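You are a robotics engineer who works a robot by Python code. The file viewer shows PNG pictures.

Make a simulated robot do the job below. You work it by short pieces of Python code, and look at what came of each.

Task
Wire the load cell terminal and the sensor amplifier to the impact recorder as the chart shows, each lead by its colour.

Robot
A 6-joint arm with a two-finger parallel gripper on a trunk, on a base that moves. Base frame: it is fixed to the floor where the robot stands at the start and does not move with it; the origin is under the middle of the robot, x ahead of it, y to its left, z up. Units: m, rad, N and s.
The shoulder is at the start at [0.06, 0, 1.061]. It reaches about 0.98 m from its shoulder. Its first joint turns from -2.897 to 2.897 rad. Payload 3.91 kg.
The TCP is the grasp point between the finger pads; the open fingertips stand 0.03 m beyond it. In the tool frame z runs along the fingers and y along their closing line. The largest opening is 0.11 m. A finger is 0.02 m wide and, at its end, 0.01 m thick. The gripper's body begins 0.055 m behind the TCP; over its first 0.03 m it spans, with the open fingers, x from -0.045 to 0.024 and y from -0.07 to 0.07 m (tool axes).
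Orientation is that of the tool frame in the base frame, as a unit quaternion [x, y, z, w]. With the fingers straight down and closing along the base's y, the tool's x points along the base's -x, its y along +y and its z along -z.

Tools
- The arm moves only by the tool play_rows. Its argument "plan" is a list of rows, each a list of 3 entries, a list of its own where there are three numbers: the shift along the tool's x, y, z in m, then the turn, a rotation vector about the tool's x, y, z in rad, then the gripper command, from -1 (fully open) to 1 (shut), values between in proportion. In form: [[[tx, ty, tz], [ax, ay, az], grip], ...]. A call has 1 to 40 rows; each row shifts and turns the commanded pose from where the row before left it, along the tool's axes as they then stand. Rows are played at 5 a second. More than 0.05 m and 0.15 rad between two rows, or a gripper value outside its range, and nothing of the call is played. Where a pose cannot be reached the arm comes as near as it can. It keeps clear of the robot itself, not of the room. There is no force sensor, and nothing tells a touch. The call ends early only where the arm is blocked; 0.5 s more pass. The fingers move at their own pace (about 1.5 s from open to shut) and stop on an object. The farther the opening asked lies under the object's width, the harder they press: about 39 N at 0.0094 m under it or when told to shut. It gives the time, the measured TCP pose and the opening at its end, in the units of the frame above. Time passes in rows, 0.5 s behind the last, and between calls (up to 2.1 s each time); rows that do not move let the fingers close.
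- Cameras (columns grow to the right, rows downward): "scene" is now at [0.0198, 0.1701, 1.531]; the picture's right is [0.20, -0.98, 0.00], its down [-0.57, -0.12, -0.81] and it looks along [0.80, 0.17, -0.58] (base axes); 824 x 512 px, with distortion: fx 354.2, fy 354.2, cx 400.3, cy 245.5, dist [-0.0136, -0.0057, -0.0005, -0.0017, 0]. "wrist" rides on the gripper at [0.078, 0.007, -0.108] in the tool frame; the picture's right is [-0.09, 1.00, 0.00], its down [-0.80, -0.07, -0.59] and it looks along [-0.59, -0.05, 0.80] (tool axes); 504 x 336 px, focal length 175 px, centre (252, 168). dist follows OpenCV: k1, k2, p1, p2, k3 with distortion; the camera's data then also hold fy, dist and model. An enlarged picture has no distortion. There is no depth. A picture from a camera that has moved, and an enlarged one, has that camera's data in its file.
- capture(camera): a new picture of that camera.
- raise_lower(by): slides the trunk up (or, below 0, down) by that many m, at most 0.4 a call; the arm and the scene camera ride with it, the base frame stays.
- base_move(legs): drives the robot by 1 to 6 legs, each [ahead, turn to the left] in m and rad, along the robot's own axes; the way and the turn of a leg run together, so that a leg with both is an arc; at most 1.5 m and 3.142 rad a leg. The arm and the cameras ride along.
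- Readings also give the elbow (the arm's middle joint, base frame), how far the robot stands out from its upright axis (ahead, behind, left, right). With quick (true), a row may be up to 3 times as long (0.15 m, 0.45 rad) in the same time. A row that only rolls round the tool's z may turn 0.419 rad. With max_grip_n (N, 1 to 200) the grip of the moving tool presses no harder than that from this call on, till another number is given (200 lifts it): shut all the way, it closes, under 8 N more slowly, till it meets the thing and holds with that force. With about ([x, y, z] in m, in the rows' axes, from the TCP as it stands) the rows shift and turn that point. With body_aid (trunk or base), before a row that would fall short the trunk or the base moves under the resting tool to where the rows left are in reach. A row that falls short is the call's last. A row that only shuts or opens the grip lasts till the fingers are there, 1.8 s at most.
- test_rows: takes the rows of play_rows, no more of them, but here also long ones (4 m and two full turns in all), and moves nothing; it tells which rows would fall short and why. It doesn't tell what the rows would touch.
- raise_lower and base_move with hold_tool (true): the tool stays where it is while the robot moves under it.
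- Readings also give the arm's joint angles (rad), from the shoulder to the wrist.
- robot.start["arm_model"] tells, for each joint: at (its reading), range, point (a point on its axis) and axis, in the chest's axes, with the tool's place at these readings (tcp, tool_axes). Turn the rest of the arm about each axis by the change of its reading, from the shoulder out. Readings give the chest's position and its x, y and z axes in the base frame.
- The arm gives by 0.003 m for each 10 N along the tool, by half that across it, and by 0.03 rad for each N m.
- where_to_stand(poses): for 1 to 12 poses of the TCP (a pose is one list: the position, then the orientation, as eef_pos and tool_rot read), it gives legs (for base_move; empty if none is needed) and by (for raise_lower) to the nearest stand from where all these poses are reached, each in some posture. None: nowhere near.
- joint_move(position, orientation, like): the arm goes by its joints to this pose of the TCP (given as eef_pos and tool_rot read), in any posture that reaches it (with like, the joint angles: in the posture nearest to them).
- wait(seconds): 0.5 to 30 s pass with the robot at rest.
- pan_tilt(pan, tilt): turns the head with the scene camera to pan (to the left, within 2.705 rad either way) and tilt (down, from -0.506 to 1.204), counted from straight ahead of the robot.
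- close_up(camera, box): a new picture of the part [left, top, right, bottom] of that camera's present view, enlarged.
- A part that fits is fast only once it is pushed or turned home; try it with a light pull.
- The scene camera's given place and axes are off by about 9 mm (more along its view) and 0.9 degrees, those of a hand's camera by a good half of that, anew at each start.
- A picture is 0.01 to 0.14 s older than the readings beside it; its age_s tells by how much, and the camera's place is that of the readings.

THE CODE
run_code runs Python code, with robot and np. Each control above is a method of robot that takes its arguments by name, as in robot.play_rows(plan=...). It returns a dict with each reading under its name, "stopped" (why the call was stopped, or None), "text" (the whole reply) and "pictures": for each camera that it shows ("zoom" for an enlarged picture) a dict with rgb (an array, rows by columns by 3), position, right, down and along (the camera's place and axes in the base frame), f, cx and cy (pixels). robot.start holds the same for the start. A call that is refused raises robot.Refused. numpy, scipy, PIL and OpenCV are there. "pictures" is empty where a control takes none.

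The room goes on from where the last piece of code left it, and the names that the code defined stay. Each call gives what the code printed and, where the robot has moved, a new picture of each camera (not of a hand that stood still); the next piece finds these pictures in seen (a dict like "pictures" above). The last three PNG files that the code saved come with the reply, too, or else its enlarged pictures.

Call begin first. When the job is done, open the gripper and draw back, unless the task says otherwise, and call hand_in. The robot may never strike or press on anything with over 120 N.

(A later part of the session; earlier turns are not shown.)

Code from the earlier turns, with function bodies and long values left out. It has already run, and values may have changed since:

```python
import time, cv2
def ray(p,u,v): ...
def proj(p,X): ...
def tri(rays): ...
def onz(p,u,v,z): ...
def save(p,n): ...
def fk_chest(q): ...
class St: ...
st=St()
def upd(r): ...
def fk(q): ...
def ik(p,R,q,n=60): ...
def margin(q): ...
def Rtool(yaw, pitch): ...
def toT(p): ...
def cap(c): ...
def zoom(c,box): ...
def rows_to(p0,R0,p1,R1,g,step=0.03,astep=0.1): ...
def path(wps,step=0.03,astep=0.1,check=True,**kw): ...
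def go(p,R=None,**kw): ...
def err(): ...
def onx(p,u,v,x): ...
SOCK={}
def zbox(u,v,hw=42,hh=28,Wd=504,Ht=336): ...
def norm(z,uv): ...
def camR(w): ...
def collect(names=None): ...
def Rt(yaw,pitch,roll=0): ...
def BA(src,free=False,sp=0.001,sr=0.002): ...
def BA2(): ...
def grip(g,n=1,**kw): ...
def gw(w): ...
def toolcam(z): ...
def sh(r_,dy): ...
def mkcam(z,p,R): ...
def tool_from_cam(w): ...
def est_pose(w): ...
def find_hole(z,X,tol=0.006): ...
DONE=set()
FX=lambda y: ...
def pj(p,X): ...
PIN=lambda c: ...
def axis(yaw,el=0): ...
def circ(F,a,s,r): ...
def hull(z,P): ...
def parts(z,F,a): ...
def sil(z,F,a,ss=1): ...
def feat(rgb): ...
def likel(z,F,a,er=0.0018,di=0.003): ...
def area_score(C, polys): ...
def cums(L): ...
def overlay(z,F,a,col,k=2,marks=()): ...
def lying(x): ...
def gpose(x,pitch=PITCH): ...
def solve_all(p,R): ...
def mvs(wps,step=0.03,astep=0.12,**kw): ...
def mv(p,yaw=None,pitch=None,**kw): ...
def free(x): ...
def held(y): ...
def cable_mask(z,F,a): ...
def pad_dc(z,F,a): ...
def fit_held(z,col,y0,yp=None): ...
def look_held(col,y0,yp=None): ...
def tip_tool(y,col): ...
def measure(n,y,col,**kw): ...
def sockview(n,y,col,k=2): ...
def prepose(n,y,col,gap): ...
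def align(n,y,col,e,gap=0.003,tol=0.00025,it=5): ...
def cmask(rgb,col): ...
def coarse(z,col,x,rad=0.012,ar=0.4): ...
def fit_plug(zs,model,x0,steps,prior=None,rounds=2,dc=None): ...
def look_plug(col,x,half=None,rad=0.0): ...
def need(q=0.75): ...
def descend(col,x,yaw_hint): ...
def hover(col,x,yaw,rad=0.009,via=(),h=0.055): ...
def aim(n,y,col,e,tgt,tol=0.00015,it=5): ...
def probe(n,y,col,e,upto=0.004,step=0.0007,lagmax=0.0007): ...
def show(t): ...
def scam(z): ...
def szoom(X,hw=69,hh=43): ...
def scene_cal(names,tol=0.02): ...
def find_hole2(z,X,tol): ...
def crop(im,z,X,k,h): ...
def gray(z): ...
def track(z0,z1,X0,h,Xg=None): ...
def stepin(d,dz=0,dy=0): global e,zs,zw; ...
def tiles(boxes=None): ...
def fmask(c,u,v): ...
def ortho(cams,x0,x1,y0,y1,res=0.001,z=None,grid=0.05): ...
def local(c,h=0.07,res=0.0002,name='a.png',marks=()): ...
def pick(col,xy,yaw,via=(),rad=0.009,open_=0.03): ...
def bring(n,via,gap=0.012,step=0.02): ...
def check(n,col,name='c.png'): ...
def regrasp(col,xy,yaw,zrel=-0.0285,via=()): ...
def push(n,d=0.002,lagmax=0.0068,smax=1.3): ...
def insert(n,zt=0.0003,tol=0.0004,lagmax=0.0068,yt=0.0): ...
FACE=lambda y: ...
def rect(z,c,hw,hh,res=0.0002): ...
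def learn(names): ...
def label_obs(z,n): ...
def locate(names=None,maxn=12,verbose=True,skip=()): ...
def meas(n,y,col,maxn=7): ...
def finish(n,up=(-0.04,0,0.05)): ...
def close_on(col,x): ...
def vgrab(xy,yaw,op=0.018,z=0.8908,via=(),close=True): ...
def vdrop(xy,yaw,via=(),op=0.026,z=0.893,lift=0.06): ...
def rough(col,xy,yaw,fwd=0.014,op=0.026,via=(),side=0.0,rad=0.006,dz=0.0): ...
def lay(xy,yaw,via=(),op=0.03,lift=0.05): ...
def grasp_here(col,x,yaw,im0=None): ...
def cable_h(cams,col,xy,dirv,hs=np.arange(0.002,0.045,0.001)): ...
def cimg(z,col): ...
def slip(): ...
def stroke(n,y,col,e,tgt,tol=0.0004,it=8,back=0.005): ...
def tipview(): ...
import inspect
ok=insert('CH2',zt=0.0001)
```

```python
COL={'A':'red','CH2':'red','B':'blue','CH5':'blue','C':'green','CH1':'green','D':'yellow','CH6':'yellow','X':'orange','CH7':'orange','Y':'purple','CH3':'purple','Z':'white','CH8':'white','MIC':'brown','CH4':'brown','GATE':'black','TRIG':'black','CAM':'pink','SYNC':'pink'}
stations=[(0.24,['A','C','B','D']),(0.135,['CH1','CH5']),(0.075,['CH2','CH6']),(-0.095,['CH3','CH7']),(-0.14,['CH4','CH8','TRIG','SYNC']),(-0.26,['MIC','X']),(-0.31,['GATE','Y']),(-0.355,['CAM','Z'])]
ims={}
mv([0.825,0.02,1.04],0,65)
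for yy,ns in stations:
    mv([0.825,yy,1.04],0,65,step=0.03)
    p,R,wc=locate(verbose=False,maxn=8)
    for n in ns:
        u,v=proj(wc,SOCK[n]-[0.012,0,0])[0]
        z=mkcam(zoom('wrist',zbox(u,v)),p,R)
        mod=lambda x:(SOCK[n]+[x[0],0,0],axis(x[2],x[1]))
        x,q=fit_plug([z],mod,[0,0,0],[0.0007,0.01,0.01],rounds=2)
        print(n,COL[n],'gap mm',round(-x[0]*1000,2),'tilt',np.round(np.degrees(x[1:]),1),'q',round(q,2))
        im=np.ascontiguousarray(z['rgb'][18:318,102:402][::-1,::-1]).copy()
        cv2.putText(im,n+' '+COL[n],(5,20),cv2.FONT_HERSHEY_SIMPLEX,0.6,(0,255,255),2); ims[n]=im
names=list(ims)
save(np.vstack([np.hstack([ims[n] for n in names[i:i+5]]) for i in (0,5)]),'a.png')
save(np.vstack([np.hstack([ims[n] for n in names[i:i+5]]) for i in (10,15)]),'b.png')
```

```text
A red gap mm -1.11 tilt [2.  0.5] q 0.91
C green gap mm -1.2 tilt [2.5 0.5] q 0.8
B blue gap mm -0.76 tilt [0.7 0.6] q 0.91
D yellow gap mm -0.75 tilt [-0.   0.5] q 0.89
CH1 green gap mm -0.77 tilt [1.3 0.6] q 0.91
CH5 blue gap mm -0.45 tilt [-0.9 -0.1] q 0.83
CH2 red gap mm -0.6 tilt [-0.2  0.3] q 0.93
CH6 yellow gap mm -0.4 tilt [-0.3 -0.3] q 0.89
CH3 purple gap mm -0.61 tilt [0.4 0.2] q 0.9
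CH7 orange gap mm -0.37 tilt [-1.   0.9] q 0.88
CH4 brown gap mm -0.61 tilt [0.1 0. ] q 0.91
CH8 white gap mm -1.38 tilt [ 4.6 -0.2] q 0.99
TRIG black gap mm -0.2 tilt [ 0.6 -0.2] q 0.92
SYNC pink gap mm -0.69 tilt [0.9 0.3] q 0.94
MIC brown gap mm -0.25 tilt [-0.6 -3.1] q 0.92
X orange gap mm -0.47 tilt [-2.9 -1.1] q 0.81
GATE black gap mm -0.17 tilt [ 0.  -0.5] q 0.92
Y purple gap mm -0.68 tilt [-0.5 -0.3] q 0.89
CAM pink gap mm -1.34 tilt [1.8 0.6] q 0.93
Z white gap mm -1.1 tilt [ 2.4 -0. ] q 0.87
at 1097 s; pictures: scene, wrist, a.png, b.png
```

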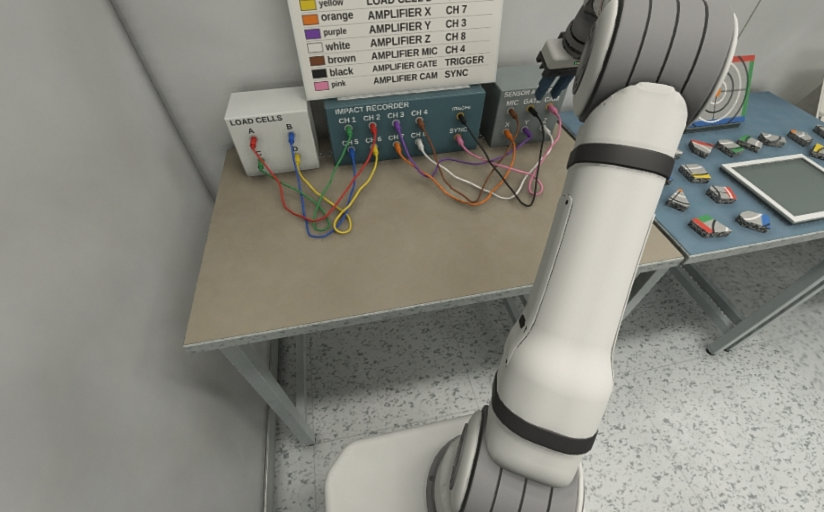

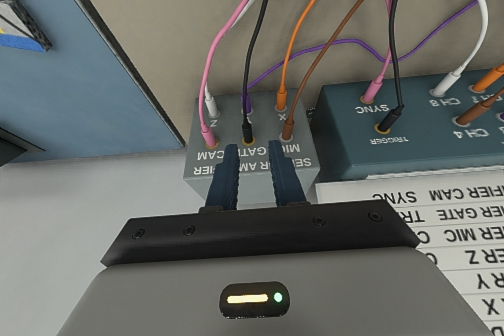

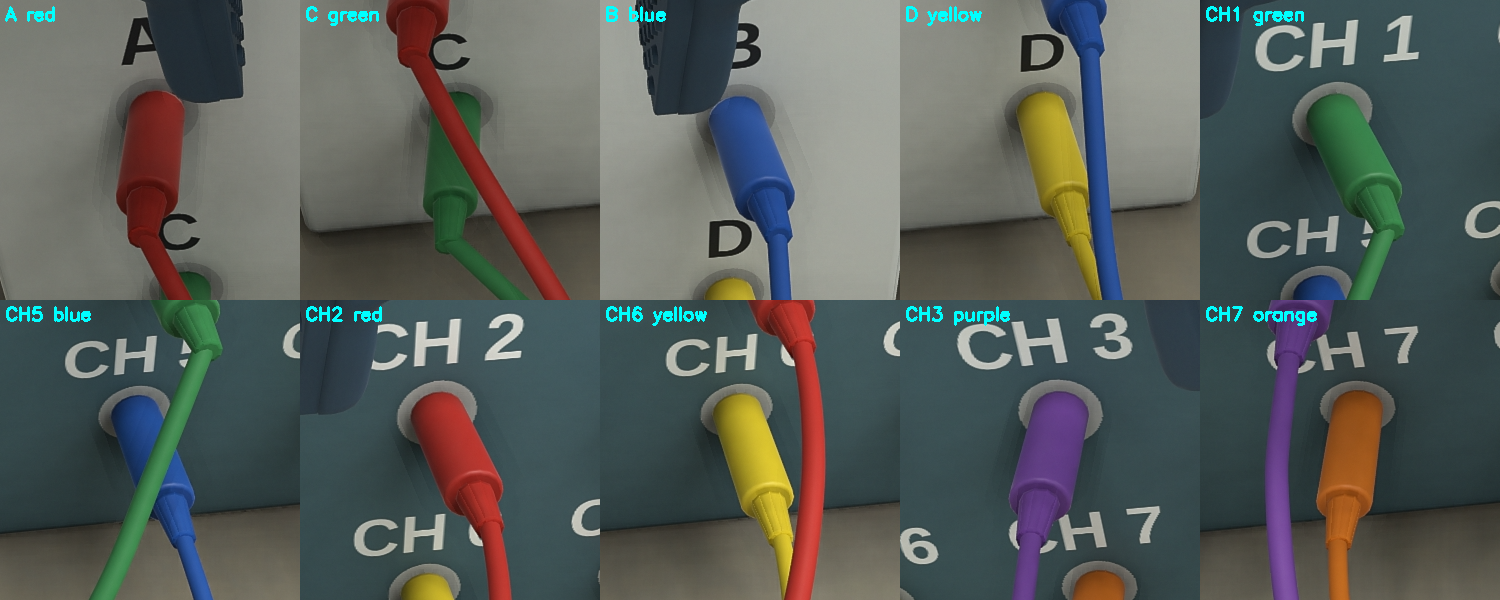

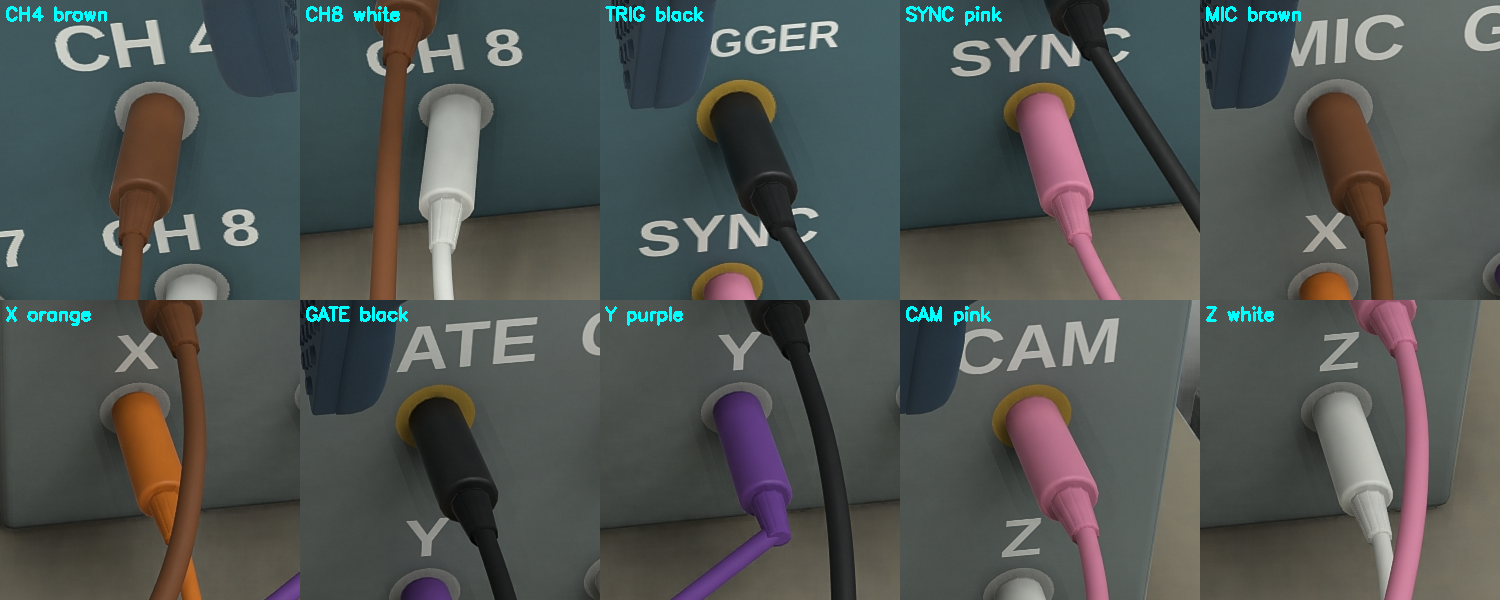

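```python
mv([0.76,-0.36,1.08],0,70)
st.g=-1
mv([0.58,-0.42,1.10],0,85)
robot.pan_tilt(pan=-0.05,tilt=0.6)
upd(robot.wait(seconds=2))
s=cap('scene'); save(s,'a.png')
print(*err())
```

```text
p [ 0.5805 -0.4188  1.1025] dp(mm) [0.5 1.2 2.5] dR(mrad) [-4.8 -3.2  2.5] w 0.1099 q [ 0.834  0.311  0.     1.375  0.065  1.391 -0.843] cz 0.9428
at 1103 s; pictures: scene, wrist, a.png
```

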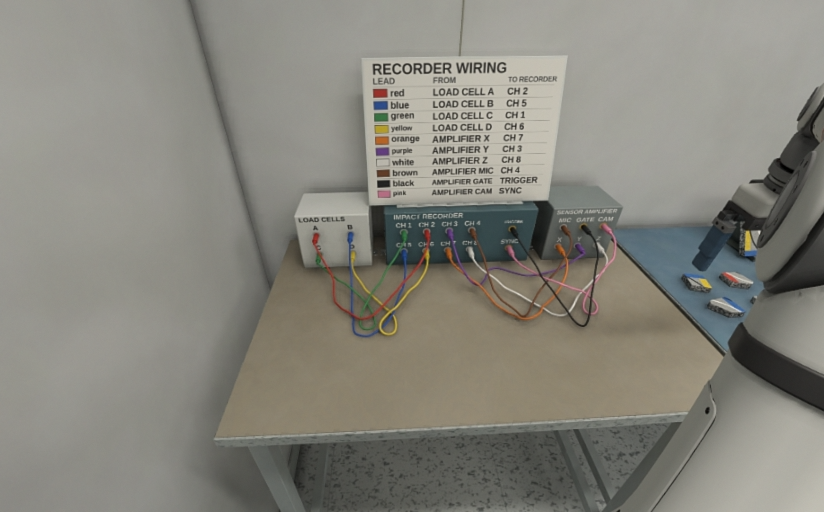

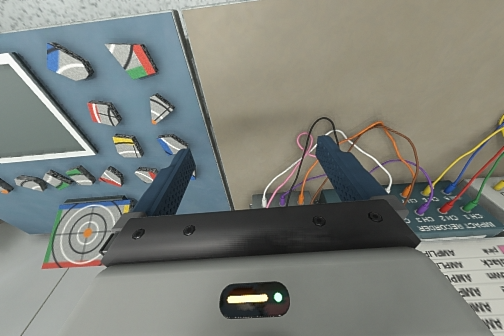

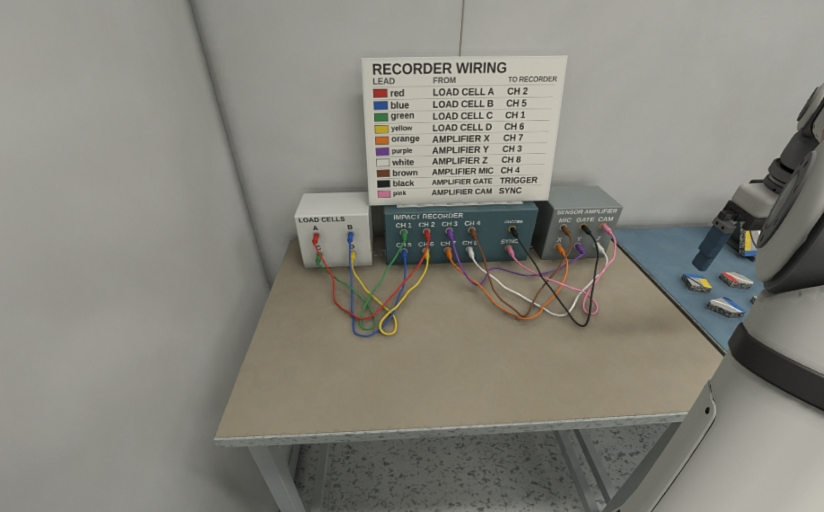

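```python
save(zoom('scene',[340,50,590,205]),'a.png'); save(zoom('scene',[280,165,640,345]),'b.png')
```

```text
at 1103 s; pictures: a.png, b.png
```

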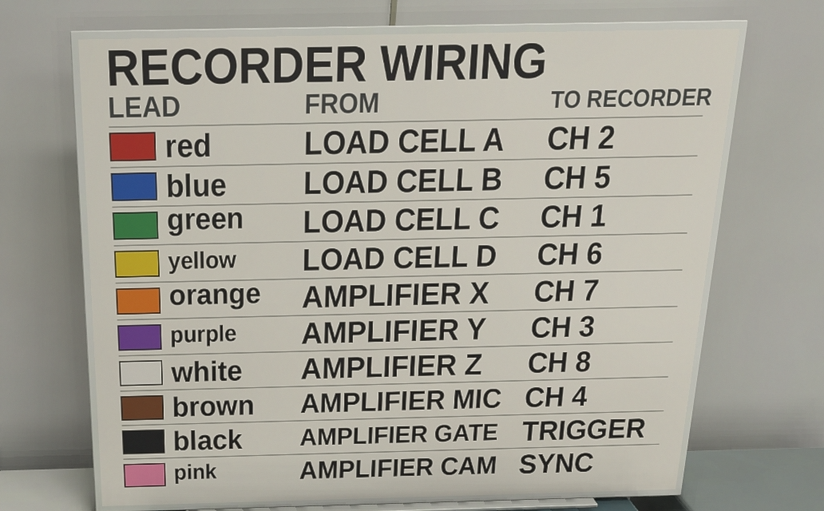

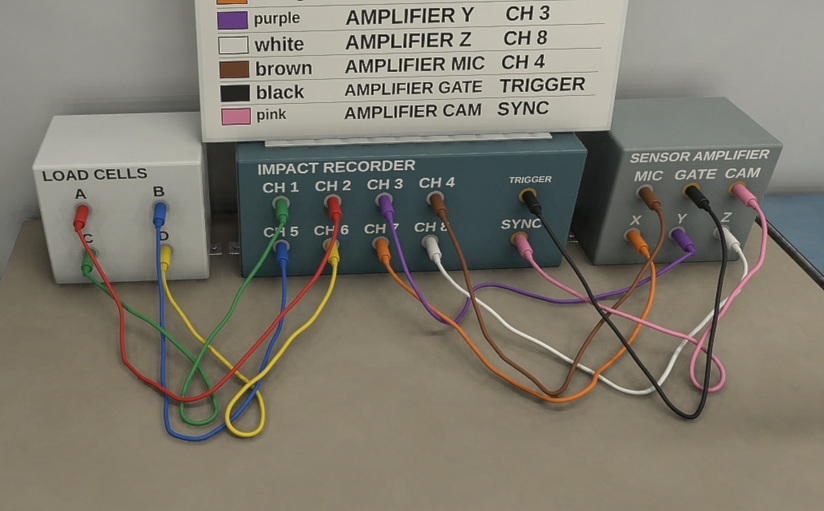

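Request:
hand_in()

```text
Handed in.
```

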